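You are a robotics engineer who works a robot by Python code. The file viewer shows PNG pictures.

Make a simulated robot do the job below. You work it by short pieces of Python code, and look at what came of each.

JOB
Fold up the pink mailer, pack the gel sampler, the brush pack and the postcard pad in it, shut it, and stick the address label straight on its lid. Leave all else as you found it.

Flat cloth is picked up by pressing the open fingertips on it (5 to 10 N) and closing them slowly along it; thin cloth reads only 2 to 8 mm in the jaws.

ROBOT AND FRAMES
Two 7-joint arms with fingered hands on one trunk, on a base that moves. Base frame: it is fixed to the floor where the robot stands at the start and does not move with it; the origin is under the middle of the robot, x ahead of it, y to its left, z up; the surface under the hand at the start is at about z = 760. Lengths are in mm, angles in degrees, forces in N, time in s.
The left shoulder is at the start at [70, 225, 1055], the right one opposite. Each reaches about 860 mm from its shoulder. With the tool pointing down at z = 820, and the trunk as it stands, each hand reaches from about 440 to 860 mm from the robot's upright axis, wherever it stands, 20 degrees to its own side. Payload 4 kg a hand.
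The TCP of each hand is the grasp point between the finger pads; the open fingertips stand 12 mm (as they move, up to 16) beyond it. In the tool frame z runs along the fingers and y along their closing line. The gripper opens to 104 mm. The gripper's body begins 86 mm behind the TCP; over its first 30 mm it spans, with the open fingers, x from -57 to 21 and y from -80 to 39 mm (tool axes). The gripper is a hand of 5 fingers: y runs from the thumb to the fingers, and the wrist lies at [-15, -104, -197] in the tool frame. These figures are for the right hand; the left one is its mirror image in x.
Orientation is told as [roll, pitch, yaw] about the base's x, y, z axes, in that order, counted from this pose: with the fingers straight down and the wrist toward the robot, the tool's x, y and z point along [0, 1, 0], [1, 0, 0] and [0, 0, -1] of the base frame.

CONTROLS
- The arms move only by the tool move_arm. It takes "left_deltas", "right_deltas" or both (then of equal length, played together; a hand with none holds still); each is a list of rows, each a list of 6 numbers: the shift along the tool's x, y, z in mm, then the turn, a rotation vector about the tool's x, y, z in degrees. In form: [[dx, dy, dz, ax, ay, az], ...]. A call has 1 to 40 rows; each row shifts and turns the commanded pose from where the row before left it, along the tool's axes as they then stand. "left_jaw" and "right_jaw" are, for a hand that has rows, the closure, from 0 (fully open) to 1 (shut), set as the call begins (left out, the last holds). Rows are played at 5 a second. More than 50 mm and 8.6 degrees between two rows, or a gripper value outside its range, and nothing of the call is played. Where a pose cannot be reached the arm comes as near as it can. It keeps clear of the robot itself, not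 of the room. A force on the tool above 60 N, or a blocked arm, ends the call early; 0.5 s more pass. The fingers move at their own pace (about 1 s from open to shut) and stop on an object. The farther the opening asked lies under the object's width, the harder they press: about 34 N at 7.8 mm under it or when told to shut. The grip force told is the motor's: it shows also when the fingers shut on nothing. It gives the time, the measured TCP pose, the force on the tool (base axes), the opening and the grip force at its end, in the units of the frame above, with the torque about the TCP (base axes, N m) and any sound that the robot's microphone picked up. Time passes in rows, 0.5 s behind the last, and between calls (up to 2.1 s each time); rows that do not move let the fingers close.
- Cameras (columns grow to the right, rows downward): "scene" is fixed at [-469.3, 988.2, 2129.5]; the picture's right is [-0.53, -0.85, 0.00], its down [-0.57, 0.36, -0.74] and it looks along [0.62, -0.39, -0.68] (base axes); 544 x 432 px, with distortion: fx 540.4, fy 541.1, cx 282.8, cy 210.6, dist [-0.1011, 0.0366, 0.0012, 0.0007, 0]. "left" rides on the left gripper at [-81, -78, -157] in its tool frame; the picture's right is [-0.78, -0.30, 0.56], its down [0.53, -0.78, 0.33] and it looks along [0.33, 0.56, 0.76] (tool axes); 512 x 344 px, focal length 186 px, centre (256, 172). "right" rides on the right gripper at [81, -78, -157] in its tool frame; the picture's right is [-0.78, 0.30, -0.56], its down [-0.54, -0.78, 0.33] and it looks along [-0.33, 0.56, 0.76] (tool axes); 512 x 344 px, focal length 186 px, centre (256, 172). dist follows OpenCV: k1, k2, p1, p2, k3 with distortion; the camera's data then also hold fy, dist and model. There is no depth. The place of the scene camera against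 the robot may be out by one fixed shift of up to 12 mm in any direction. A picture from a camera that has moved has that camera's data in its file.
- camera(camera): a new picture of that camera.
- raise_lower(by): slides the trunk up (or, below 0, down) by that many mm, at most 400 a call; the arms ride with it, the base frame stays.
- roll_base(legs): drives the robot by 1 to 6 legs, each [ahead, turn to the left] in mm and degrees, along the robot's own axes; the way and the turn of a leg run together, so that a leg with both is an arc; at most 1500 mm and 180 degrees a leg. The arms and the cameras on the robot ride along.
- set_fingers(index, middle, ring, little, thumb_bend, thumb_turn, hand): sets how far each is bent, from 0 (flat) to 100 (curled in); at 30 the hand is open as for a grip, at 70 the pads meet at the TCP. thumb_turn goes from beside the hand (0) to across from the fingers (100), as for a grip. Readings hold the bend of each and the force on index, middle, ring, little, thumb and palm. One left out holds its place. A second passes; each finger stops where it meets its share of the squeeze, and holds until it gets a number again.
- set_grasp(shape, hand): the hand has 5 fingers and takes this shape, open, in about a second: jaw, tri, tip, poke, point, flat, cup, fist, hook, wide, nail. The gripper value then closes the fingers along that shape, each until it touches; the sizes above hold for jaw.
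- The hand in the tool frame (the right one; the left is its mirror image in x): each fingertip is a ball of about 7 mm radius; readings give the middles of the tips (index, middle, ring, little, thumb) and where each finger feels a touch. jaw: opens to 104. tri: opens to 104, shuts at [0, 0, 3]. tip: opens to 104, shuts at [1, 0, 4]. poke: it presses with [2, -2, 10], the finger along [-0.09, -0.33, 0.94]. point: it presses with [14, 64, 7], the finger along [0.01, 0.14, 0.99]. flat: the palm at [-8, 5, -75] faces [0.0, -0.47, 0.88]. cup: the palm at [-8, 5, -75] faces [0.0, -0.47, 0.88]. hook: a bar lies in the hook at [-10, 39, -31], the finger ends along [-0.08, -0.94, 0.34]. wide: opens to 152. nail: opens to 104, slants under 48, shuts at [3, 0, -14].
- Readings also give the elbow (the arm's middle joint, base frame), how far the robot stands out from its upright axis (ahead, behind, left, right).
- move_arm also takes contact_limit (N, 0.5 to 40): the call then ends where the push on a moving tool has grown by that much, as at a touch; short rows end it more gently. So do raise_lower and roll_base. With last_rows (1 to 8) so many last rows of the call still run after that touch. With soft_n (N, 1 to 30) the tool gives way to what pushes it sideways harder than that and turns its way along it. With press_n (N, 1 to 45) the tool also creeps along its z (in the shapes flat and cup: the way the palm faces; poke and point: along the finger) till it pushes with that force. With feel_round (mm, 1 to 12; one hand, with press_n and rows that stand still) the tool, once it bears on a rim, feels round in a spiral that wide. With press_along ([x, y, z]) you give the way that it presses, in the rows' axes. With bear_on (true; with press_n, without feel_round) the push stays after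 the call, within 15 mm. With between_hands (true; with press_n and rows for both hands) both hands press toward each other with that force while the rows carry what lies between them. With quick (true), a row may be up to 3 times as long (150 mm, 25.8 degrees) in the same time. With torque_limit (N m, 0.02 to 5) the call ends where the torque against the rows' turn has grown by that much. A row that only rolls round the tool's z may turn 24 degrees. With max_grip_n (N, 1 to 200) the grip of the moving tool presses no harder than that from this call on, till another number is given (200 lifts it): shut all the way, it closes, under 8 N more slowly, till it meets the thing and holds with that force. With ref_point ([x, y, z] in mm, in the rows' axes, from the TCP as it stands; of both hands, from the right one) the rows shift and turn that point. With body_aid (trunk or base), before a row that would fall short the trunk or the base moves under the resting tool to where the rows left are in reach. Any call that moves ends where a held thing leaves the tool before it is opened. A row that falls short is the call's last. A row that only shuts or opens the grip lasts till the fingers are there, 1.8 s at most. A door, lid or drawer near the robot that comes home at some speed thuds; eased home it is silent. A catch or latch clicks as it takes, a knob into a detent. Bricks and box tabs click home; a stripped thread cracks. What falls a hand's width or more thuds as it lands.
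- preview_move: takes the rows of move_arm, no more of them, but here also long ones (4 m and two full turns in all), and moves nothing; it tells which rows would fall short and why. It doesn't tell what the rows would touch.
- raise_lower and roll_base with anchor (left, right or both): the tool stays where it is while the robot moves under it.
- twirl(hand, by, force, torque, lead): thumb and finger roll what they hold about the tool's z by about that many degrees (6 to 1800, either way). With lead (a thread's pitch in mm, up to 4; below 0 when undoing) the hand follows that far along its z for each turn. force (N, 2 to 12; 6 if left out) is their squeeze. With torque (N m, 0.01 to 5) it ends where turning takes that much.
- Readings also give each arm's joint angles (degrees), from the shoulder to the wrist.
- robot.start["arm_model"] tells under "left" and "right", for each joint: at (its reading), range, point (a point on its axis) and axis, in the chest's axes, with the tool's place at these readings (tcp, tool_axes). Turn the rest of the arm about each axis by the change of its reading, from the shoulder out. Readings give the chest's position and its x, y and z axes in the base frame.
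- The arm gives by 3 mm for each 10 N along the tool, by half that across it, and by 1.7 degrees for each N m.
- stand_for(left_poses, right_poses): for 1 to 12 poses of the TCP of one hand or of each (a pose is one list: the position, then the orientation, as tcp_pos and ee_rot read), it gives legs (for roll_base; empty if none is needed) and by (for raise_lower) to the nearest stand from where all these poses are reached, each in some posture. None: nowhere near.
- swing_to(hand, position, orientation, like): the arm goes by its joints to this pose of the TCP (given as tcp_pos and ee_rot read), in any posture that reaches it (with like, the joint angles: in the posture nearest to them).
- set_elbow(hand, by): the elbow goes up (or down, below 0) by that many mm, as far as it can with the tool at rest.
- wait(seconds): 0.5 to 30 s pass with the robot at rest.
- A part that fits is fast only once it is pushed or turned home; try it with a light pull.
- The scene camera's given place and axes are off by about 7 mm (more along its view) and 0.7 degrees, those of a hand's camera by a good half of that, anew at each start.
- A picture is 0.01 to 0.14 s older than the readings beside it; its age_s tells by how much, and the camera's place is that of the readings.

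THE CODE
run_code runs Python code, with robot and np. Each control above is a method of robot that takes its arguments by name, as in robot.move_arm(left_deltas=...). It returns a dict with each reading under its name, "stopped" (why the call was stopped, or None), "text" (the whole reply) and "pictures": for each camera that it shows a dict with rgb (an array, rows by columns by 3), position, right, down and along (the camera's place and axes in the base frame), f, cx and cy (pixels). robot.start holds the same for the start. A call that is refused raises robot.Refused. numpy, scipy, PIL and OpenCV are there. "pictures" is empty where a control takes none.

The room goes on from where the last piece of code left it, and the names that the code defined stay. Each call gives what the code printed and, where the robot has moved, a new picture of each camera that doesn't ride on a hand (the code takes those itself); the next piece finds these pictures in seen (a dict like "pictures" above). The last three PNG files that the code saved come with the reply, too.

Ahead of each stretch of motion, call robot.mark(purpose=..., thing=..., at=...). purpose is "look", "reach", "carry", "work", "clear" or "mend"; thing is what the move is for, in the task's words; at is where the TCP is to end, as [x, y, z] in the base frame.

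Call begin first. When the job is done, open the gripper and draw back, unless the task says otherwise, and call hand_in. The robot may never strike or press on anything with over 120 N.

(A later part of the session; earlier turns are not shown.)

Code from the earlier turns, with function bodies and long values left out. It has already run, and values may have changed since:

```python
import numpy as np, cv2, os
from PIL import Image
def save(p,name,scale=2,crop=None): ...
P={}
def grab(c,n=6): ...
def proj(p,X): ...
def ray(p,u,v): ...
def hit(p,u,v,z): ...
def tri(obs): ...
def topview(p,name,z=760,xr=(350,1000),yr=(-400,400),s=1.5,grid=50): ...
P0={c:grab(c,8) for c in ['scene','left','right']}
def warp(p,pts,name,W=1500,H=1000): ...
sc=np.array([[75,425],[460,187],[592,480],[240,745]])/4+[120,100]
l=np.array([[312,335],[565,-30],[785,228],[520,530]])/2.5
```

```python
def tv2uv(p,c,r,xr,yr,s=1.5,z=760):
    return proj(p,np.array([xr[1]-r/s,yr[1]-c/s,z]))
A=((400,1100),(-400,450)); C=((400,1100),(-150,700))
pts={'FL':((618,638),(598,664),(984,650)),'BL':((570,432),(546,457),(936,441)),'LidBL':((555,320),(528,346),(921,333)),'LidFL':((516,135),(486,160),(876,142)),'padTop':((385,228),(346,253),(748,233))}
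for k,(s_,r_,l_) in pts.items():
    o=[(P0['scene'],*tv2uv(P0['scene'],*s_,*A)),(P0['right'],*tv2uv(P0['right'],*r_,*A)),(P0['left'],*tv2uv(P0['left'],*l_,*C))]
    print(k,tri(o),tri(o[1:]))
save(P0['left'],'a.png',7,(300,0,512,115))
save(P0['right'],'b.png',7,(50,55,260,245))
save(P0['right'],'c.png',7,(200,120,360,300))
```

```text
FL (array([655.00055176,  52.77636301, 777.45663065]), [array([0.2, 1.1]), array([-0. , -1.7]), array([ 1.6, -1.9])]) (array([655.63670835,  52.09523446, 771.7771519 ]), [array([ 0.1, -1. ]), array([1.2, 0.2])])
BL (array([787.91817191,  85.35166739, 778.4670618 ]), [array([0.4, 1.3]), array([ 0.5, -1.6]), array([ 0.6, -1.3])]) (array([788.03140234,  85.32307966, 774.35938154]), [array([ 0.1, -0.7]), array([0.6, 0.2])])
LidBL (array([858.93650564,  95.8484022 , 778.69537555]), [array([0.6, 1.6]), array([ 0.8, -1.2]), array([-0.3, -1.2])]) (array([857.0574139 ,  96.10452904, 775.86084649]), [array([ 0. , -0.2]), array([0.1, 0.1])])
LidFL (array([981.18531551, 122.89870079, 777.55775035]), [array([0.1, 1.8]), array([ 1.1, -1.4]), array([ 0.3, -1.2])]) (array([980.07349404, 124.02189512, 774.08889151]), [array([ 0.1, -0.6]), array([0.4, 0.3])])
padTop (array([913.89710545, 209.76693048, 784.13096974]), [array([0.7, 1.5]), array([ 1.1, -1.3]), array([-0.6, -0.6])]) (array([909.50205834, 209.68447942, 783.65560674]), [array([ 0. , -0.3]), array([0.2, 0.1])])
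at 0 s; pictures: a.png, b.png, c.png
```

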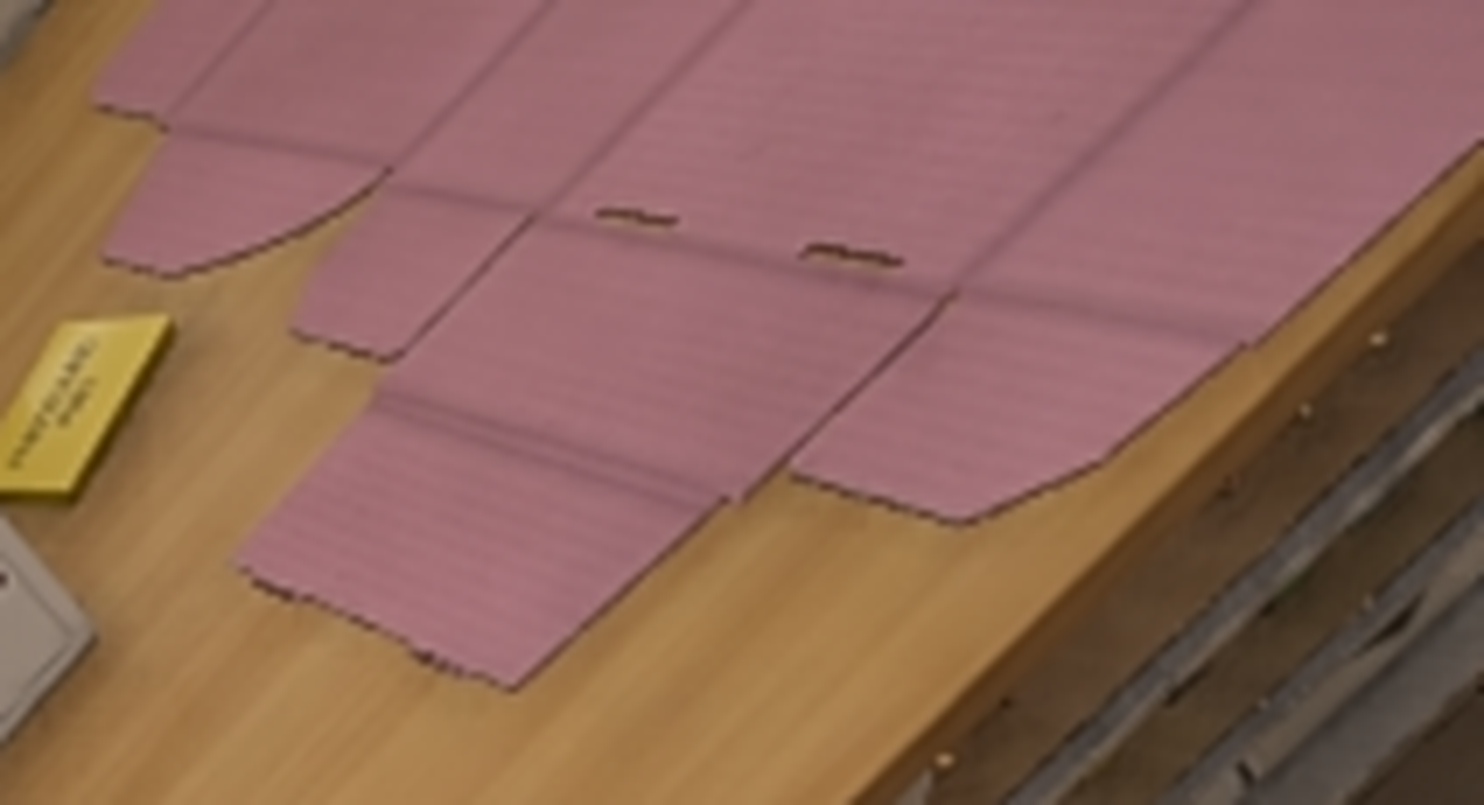

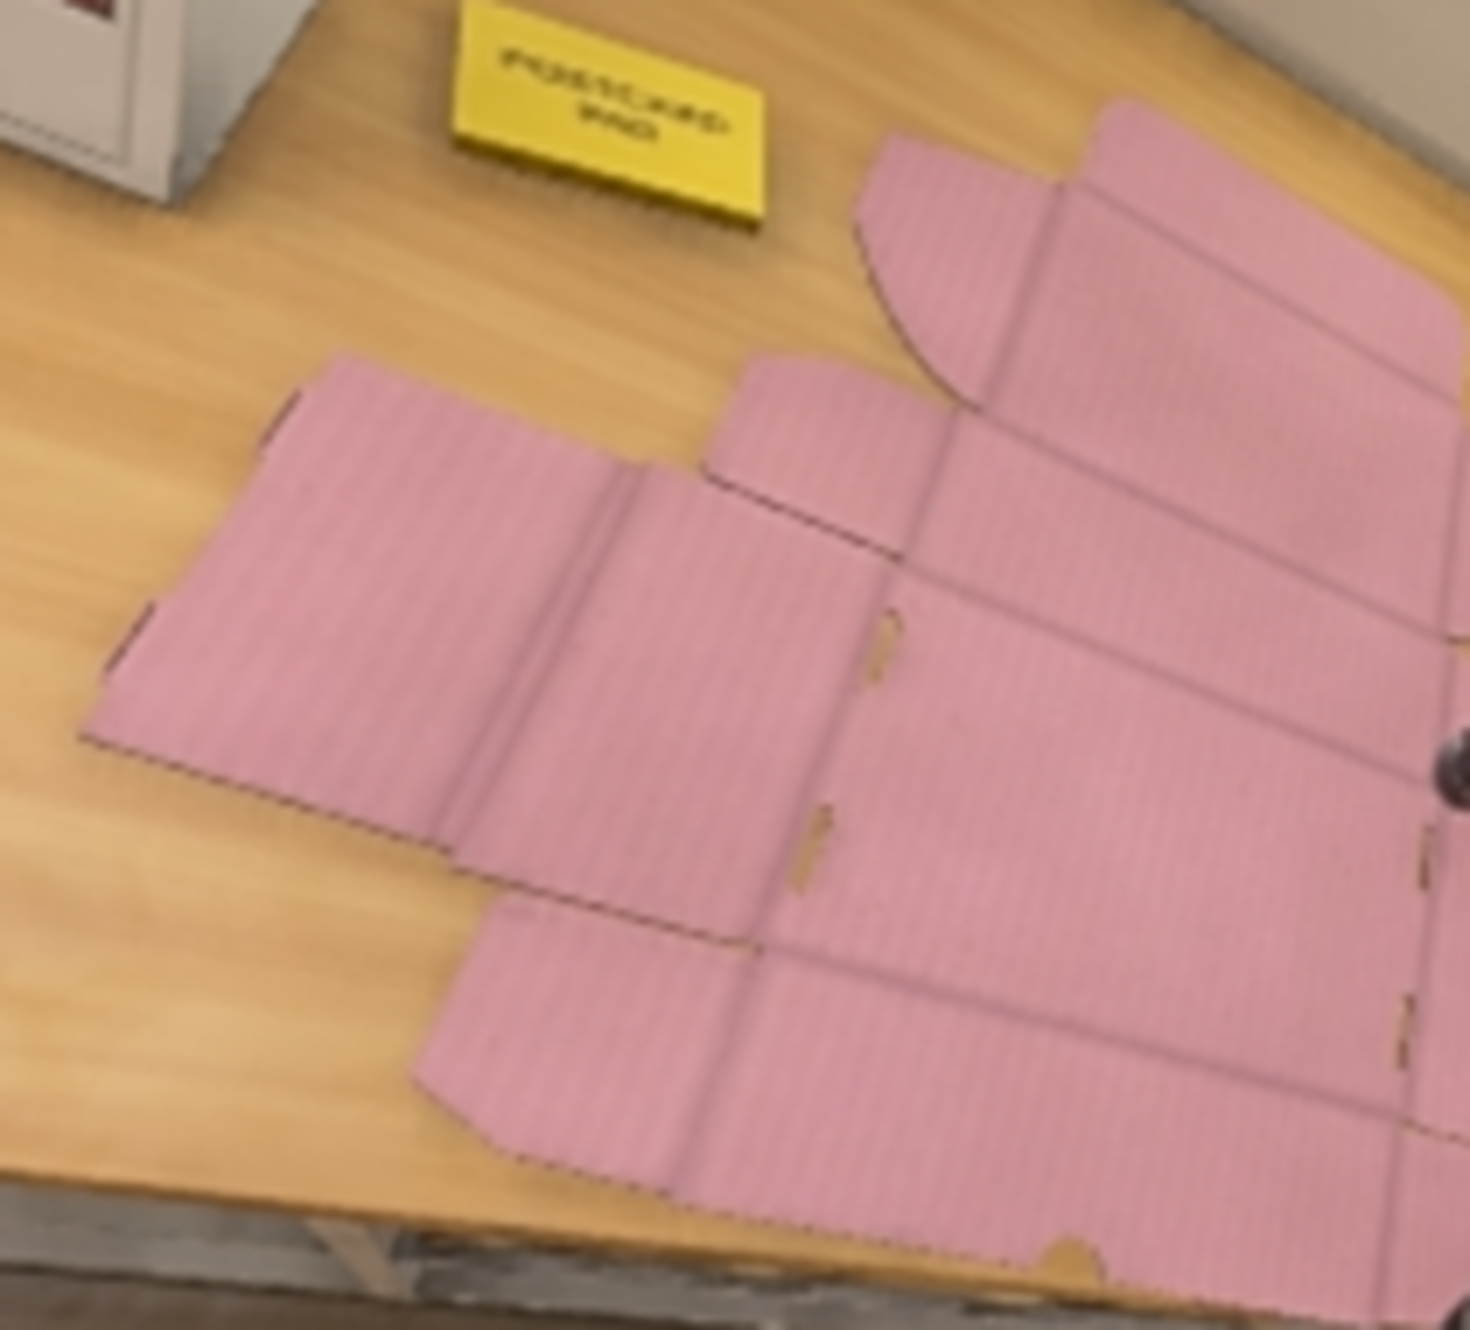

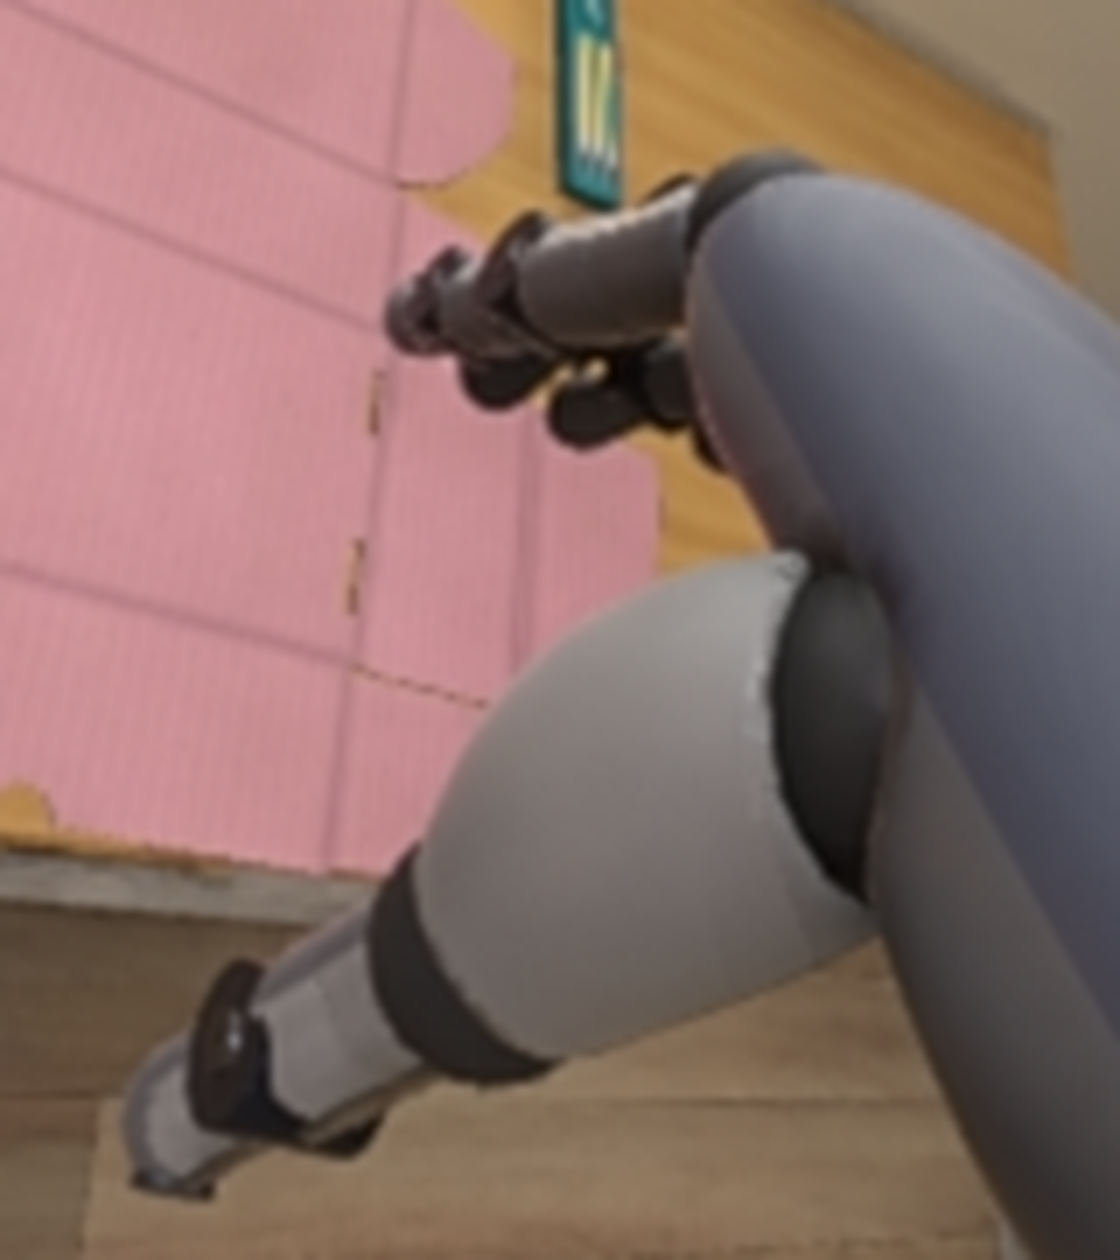

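```python
from scipy.spatial.transform import Rotation as Rot
def Rz(a): return Rot.from_euler('z',a,degrees=True).as_matrix()
def Ry(a): return Rot.from_euler('y',a,degrees=True).as_matrix()
def Rx(a): return Rot.from_euler('x',a,degrees=True).as_matrix()
def planeview(p,name,O,ex,ey,xr,yr,s=2.5,grid=20,gain=1.0):
    # picture up = ex, picture left = ey
    xs=np.arange(xr[1],xr[0],-1/s); ys=np.arange(yr[1],yr[0],-1/s)
    Y,X=np.meshgrid(ys,xs); W=np.asarray(O,float)+X[...,None]*np.asarray(ex)+Y[...,None]*np.asarray(ey)
    uv=proj(p,W).astype(np.float32)
    im=(gain*cv2.remap(p['rgb'].astype(np.float32),uv[...,0],uv[...,1],cv2.INTER_CUBIC)).clip(0,255).astype(np.uint8)
    im[((W-p['position'])@p['along'])<=0]=0
    im=np.ascontiguousarray(im)
    if grid:
        for x in range(int(np.ceil(xr[0]/grid)*grid),int(xr[1]),grid):
            r=int(round((xr[1]-x)*s)); cv2.putText(im,str(x),(2,r+4),0,0.4,(0,0,255),1)
            for y in range(int(np.ceil(yr[0]/grid)*grid),int(yr[1]),grid):
                c=int(round((yr[1]-y)*s)); cv2.drawMarker(im,(c,r),(0,0,255),cv2.MARKER_CROSS,5,1)
        for y in range(int(np.ceil(yr[0]/grid)*grid),int(yr[1]),grid):
            c=int(round((yr[1]-y)*s)); cv2.putText(im,str(y),(c-12,12),0,0.4,(0,0,255),1)
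    if name: Image.fromarray(im).save(name)
    return im
R=Rz(14.2); O=np.array([747,-37,774.])
for c,n in [('right','a.png'),('left','b.png'),('scene','c.png')]:
    planeview(P0[c],n,O,R[:,0],R[:,1],(-170,370),(-290,290))
```

```text
at 0 s; pictures: a.png, b.png, c.png
```

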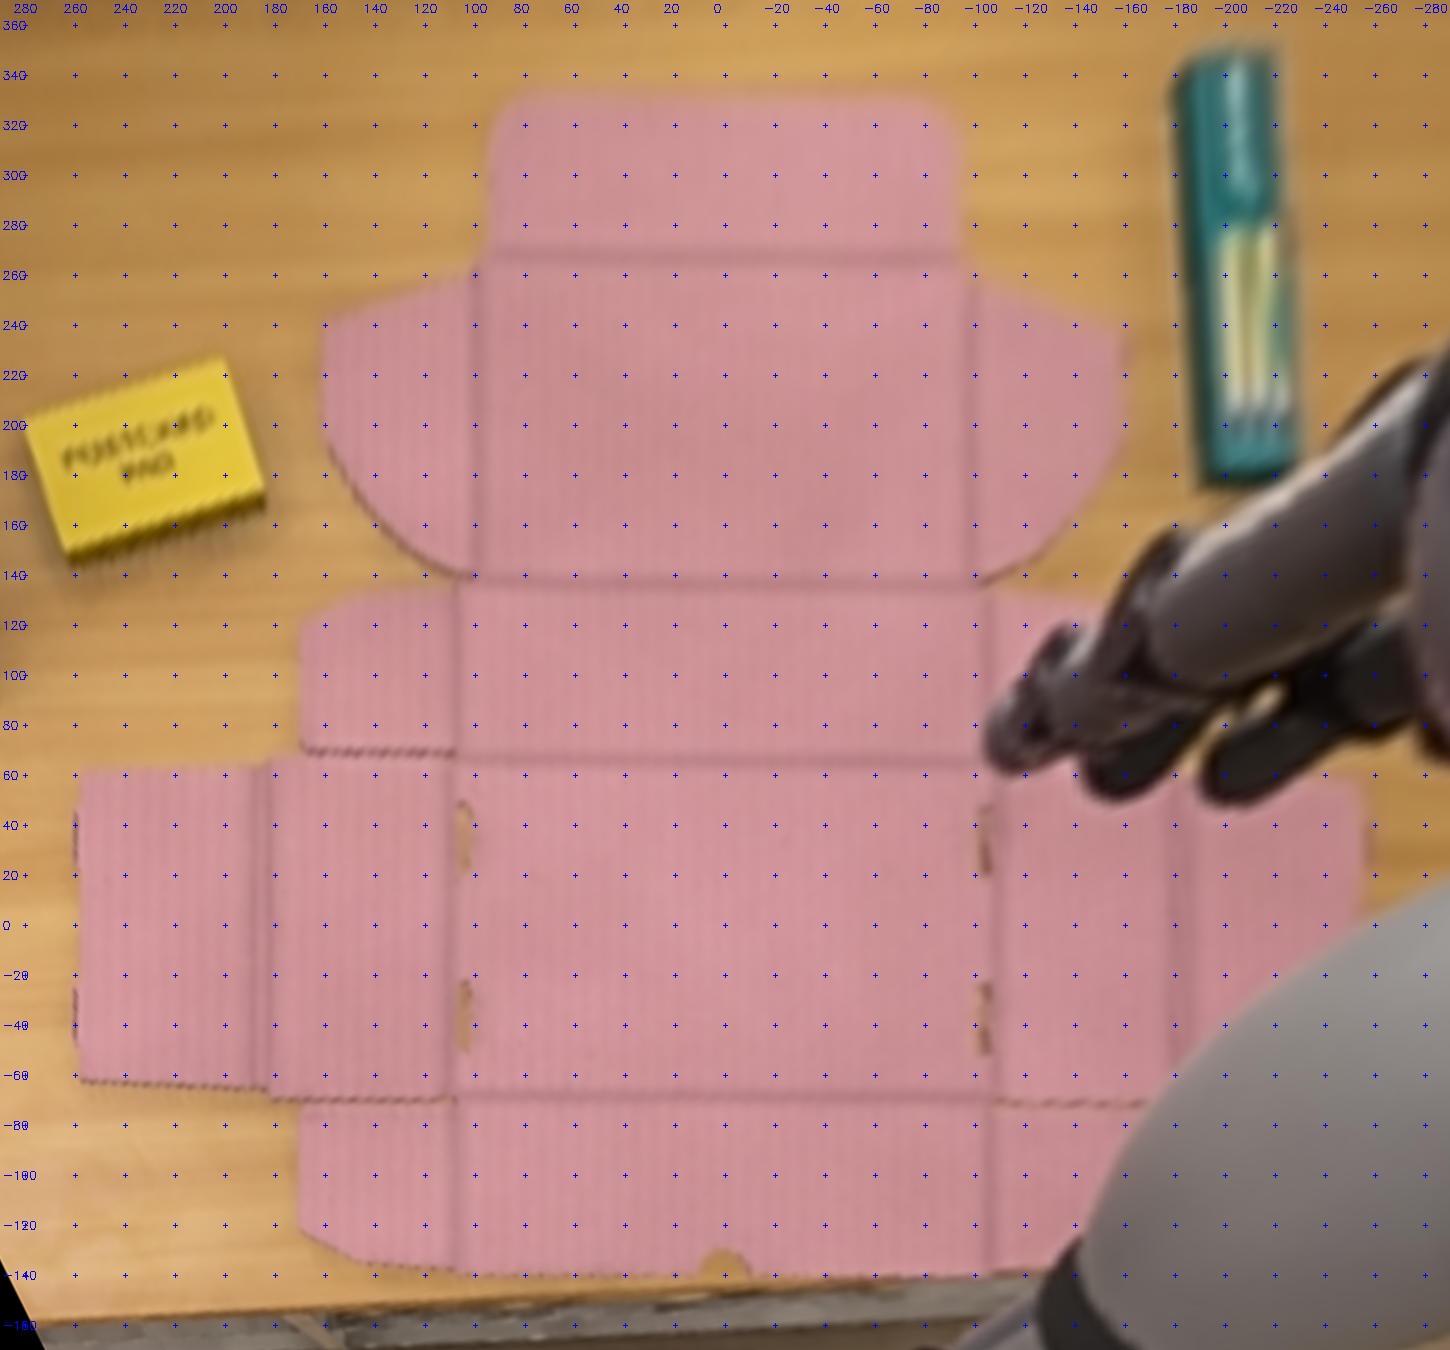

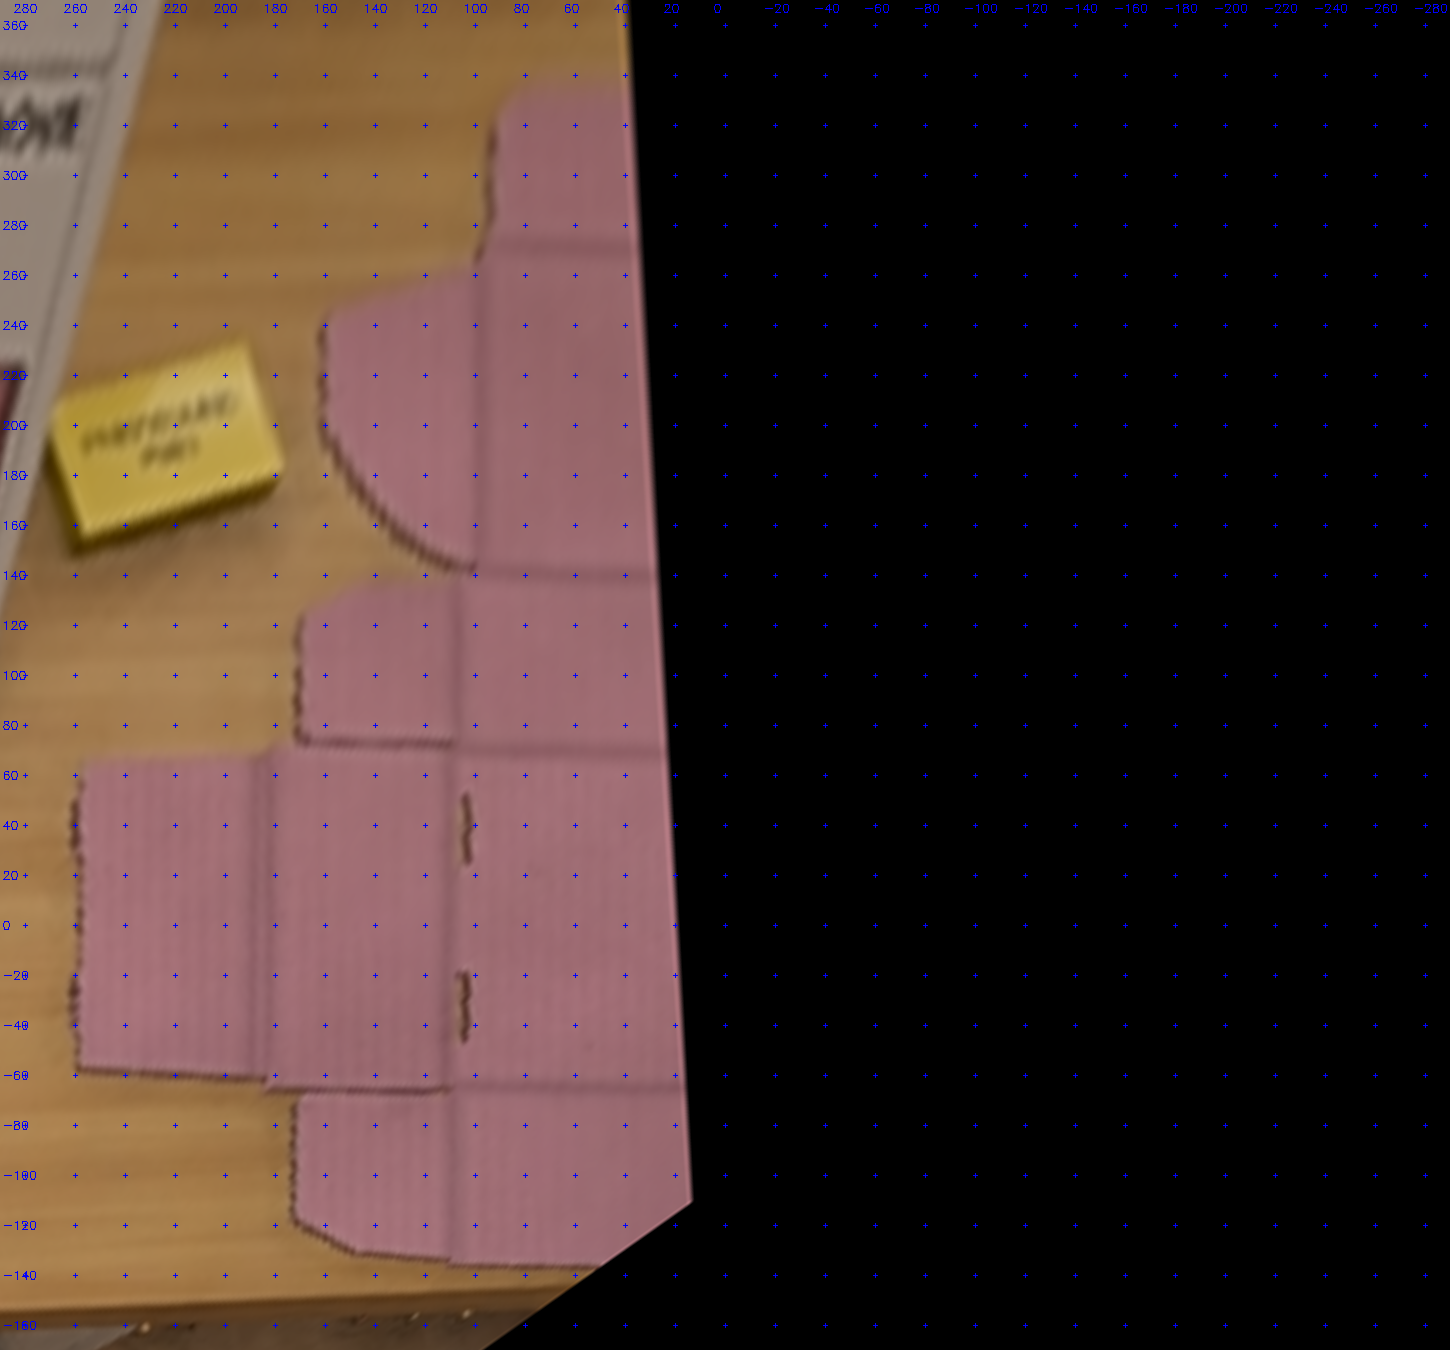

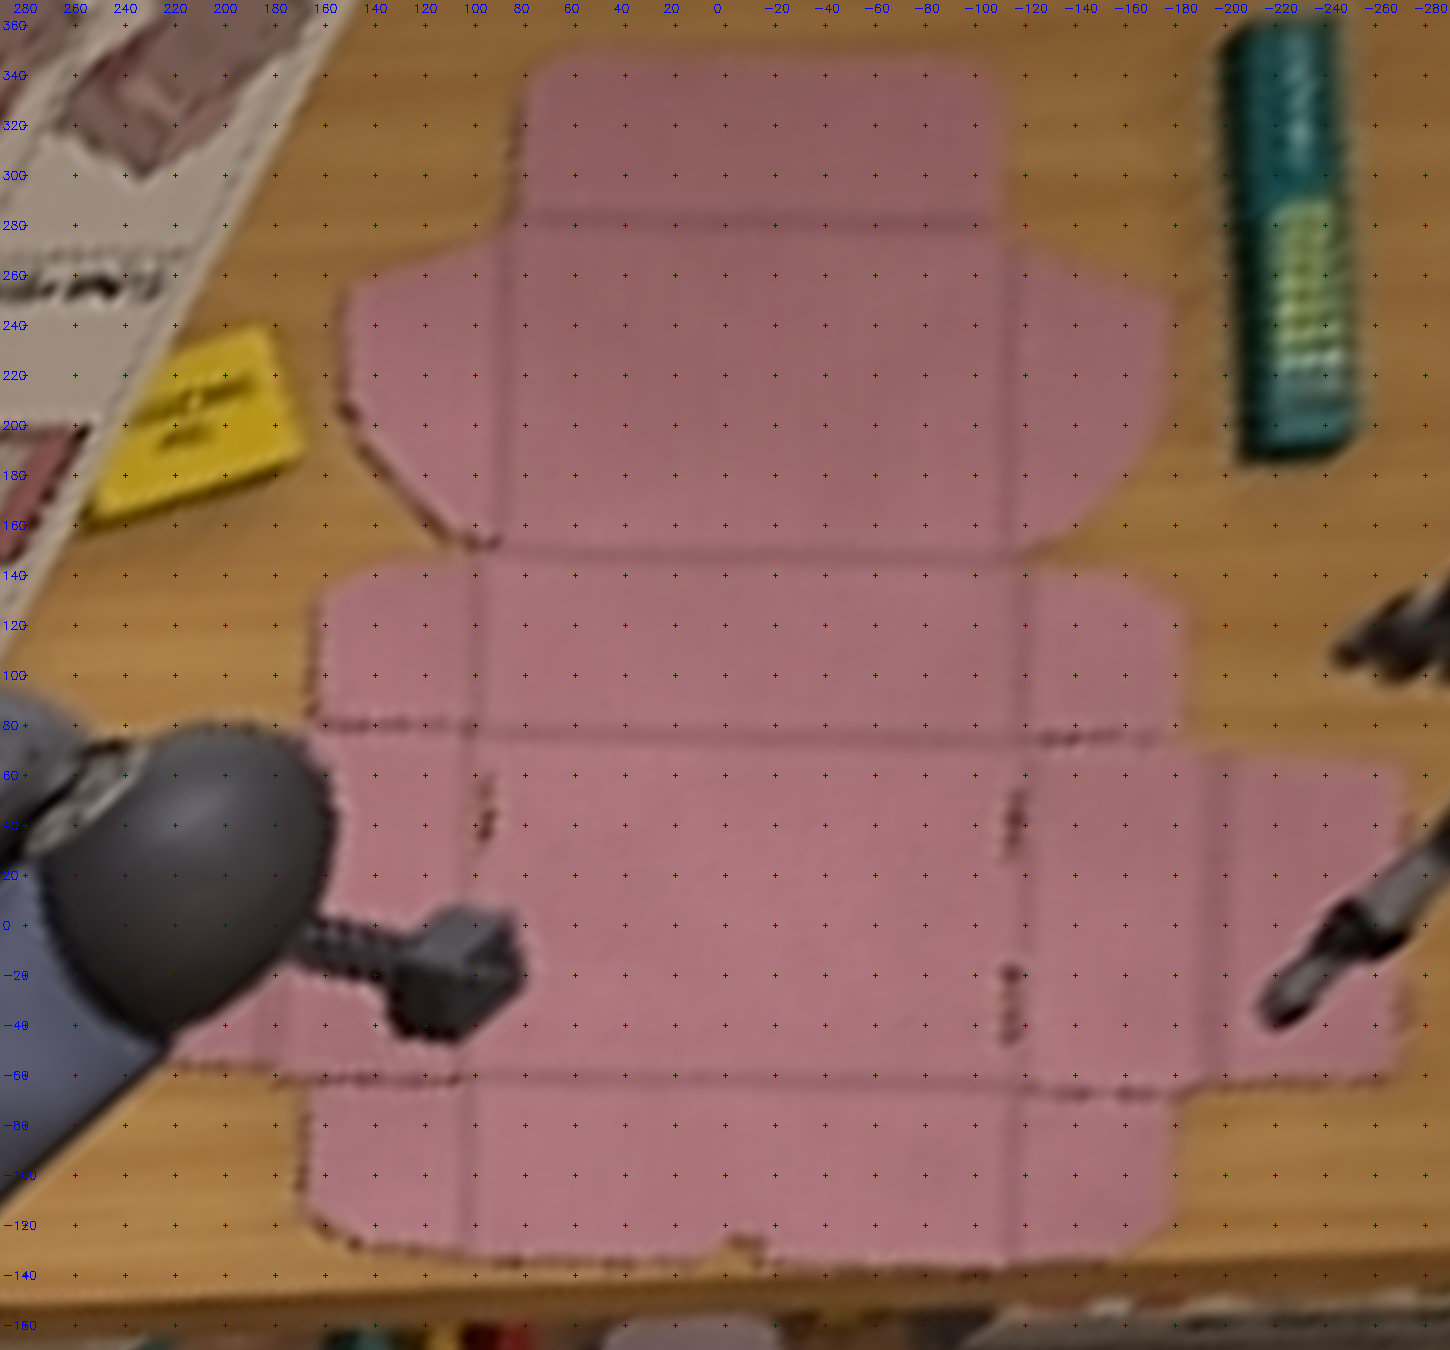

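```python
R0=np.array([[0,1,0],[1,0,0],[0,0,-1.]]).T
def rpy2R(e): return Rot.from_euler('xyz',e,degrees=True).as_matrix()@R0
def R2rpy(R): return Rot.from_matrix(R@R0.T).as_euler('xyz',degrees=True)
S=robot.camera(camera='right')
print([k for k in S.keys()])
def pose(h,r=None):
    r=r or S
    return np.array(r[h+'_tcp_pos'],float),rpy2R(r[h+'_ee_rot'])
p,Rr=pose('right',robot.start)
planeview(P0['right'],'a.png',p+Rr[:,0]*5,-Rr[:,2],-Rr[:,1],(-30,170),(-100,110),s=6,grid=10,gain=1.8)
planeview(P0['scene'],'b.png',p+Rr[:,0]*0,-Rr[:,2],-Rr[:,1],(-60,280),(-130,200),s=3.5,grid=20,gain=1.8)
for h in ['left','right']:
    p,R_=pose(h,robot.start);c=P0[h]
    print(h,R_.T@(c['position']-p),R_.T@c['right'],R_.T@c['down'],R_.T@c['along'])
print(S['text'])
```

```text
['stopped', 'text', 'taken', 'pictures']
left [ -82.          -77.72237399 -159.13589344] [-0.7767     -0.29607083  0.55598411] [ 0.5337     -0.77807966  0.3314425 ] [0.3344     0.55417044 0.76226837]
right [  79.82457707  -77.72481745 -157.87545613] [-0.77686936  0.297971   -0.55472574] [-0.53442402 -0.77797635  0.33047593] [-0.33316786  0.55316922  0.76354927]
taken
at 0 s; pictures: a.png, b.png
```

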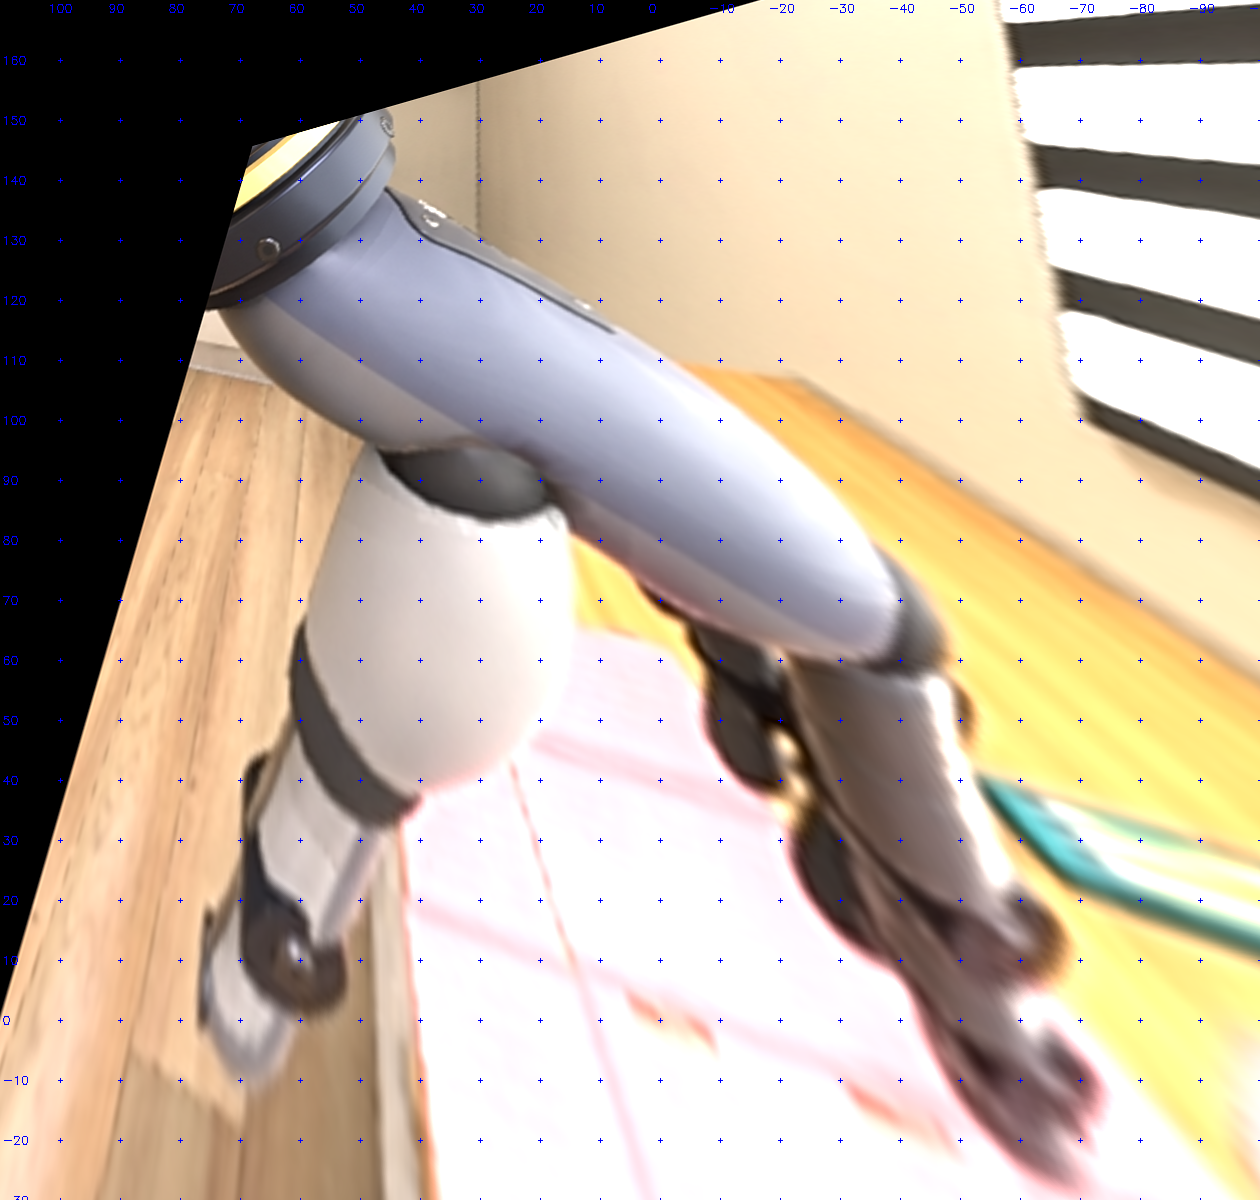

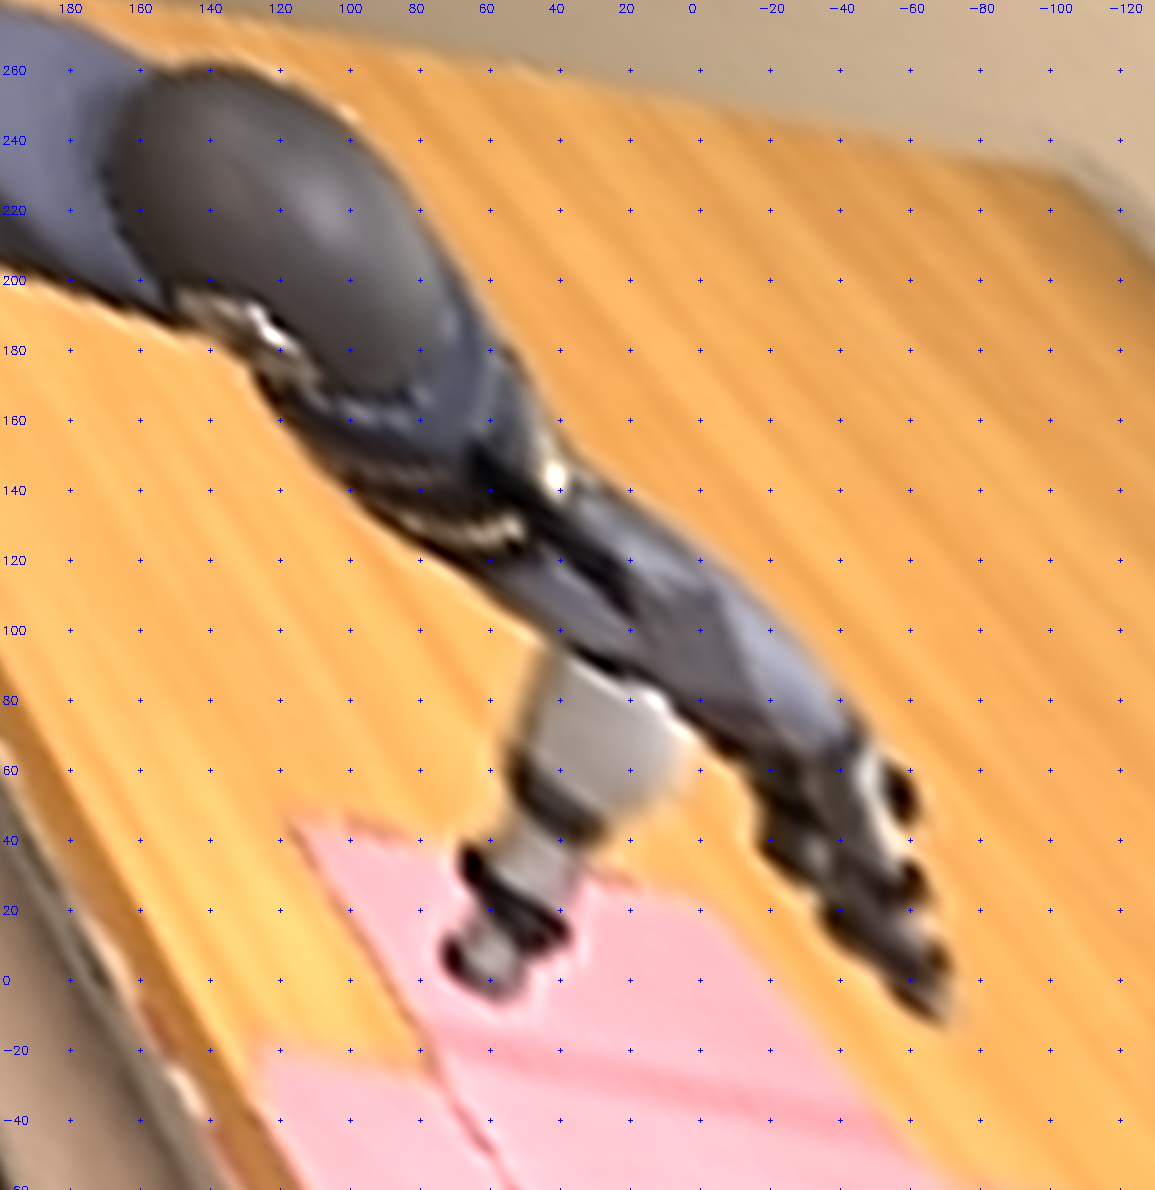

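```python
def overlay(p,name,pts=[],lines=[],scale=3,crop=None,gain=1.0,rad=None):
    a=(p['rgb']*gain).clip(0,255); x0=y0=0
    if crop: x0,y0=crop[:2]; a=a[crop[1]:crop[3],crop[0]:crop[2]]
    im=cv2.resize(a.astype(np.float32),None,fx=scale,fy=scale,interpolation=cv2.INTER_CUBIC).clip(0,255).astype(np.uint8)
    f=lambda X: tuple(int(round(v)) for v in ((proj(p,X)-[x0,y0]+0.5)*scale-0.5))
    for X in pts:
        d=(np.asarray(X)-p['position'])@p['along']
        if d>1: cv2.circle(im,f(X),int(max(2,(rad or 0)*p['f']/d*scale)),(0,255,0),1,cv2.LINE_AA)
    for L in lines:
        for a_,b_ in zip(L[:-1],L[1:]):
            q=np.linspace(a_,b_,6)
            if ((q-p['position'])@p['along']).min()>5:
                for c_,d_ in zip(q[:-1],q[1:]): cv2.line(im,f(c_),f(d_),(0,255,255),1,cv2.LINE_AA)
    if name: Image.fromarray(im).save(name)
    return im
for h,n,cr in [('right','a.png',(190,120,360,310)),('left','b.png',(160,120,330,310))]:
    p,R_=pose(h,robot.start); T=p+np.array(robot.start[h+'_fingertips'])@R_.T
    overlay(P0[h],n,T,scale=6,crop=cr,gain=1.8,rad=7)
T=[]
for h in ['left','right']:
    p,R_=pose(h,robot.start); T+=list(p+np.array(robot.start[h+'_fingertips'])@R_.T)+[P0[h]['position']]
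overlay(P0['scene'],'c.png',T,scale=8,crop=(240,105,420,250),gain=1.5,rad=7)
```

```text
at 0 s; pictures: a.png, b.png, c.png
```

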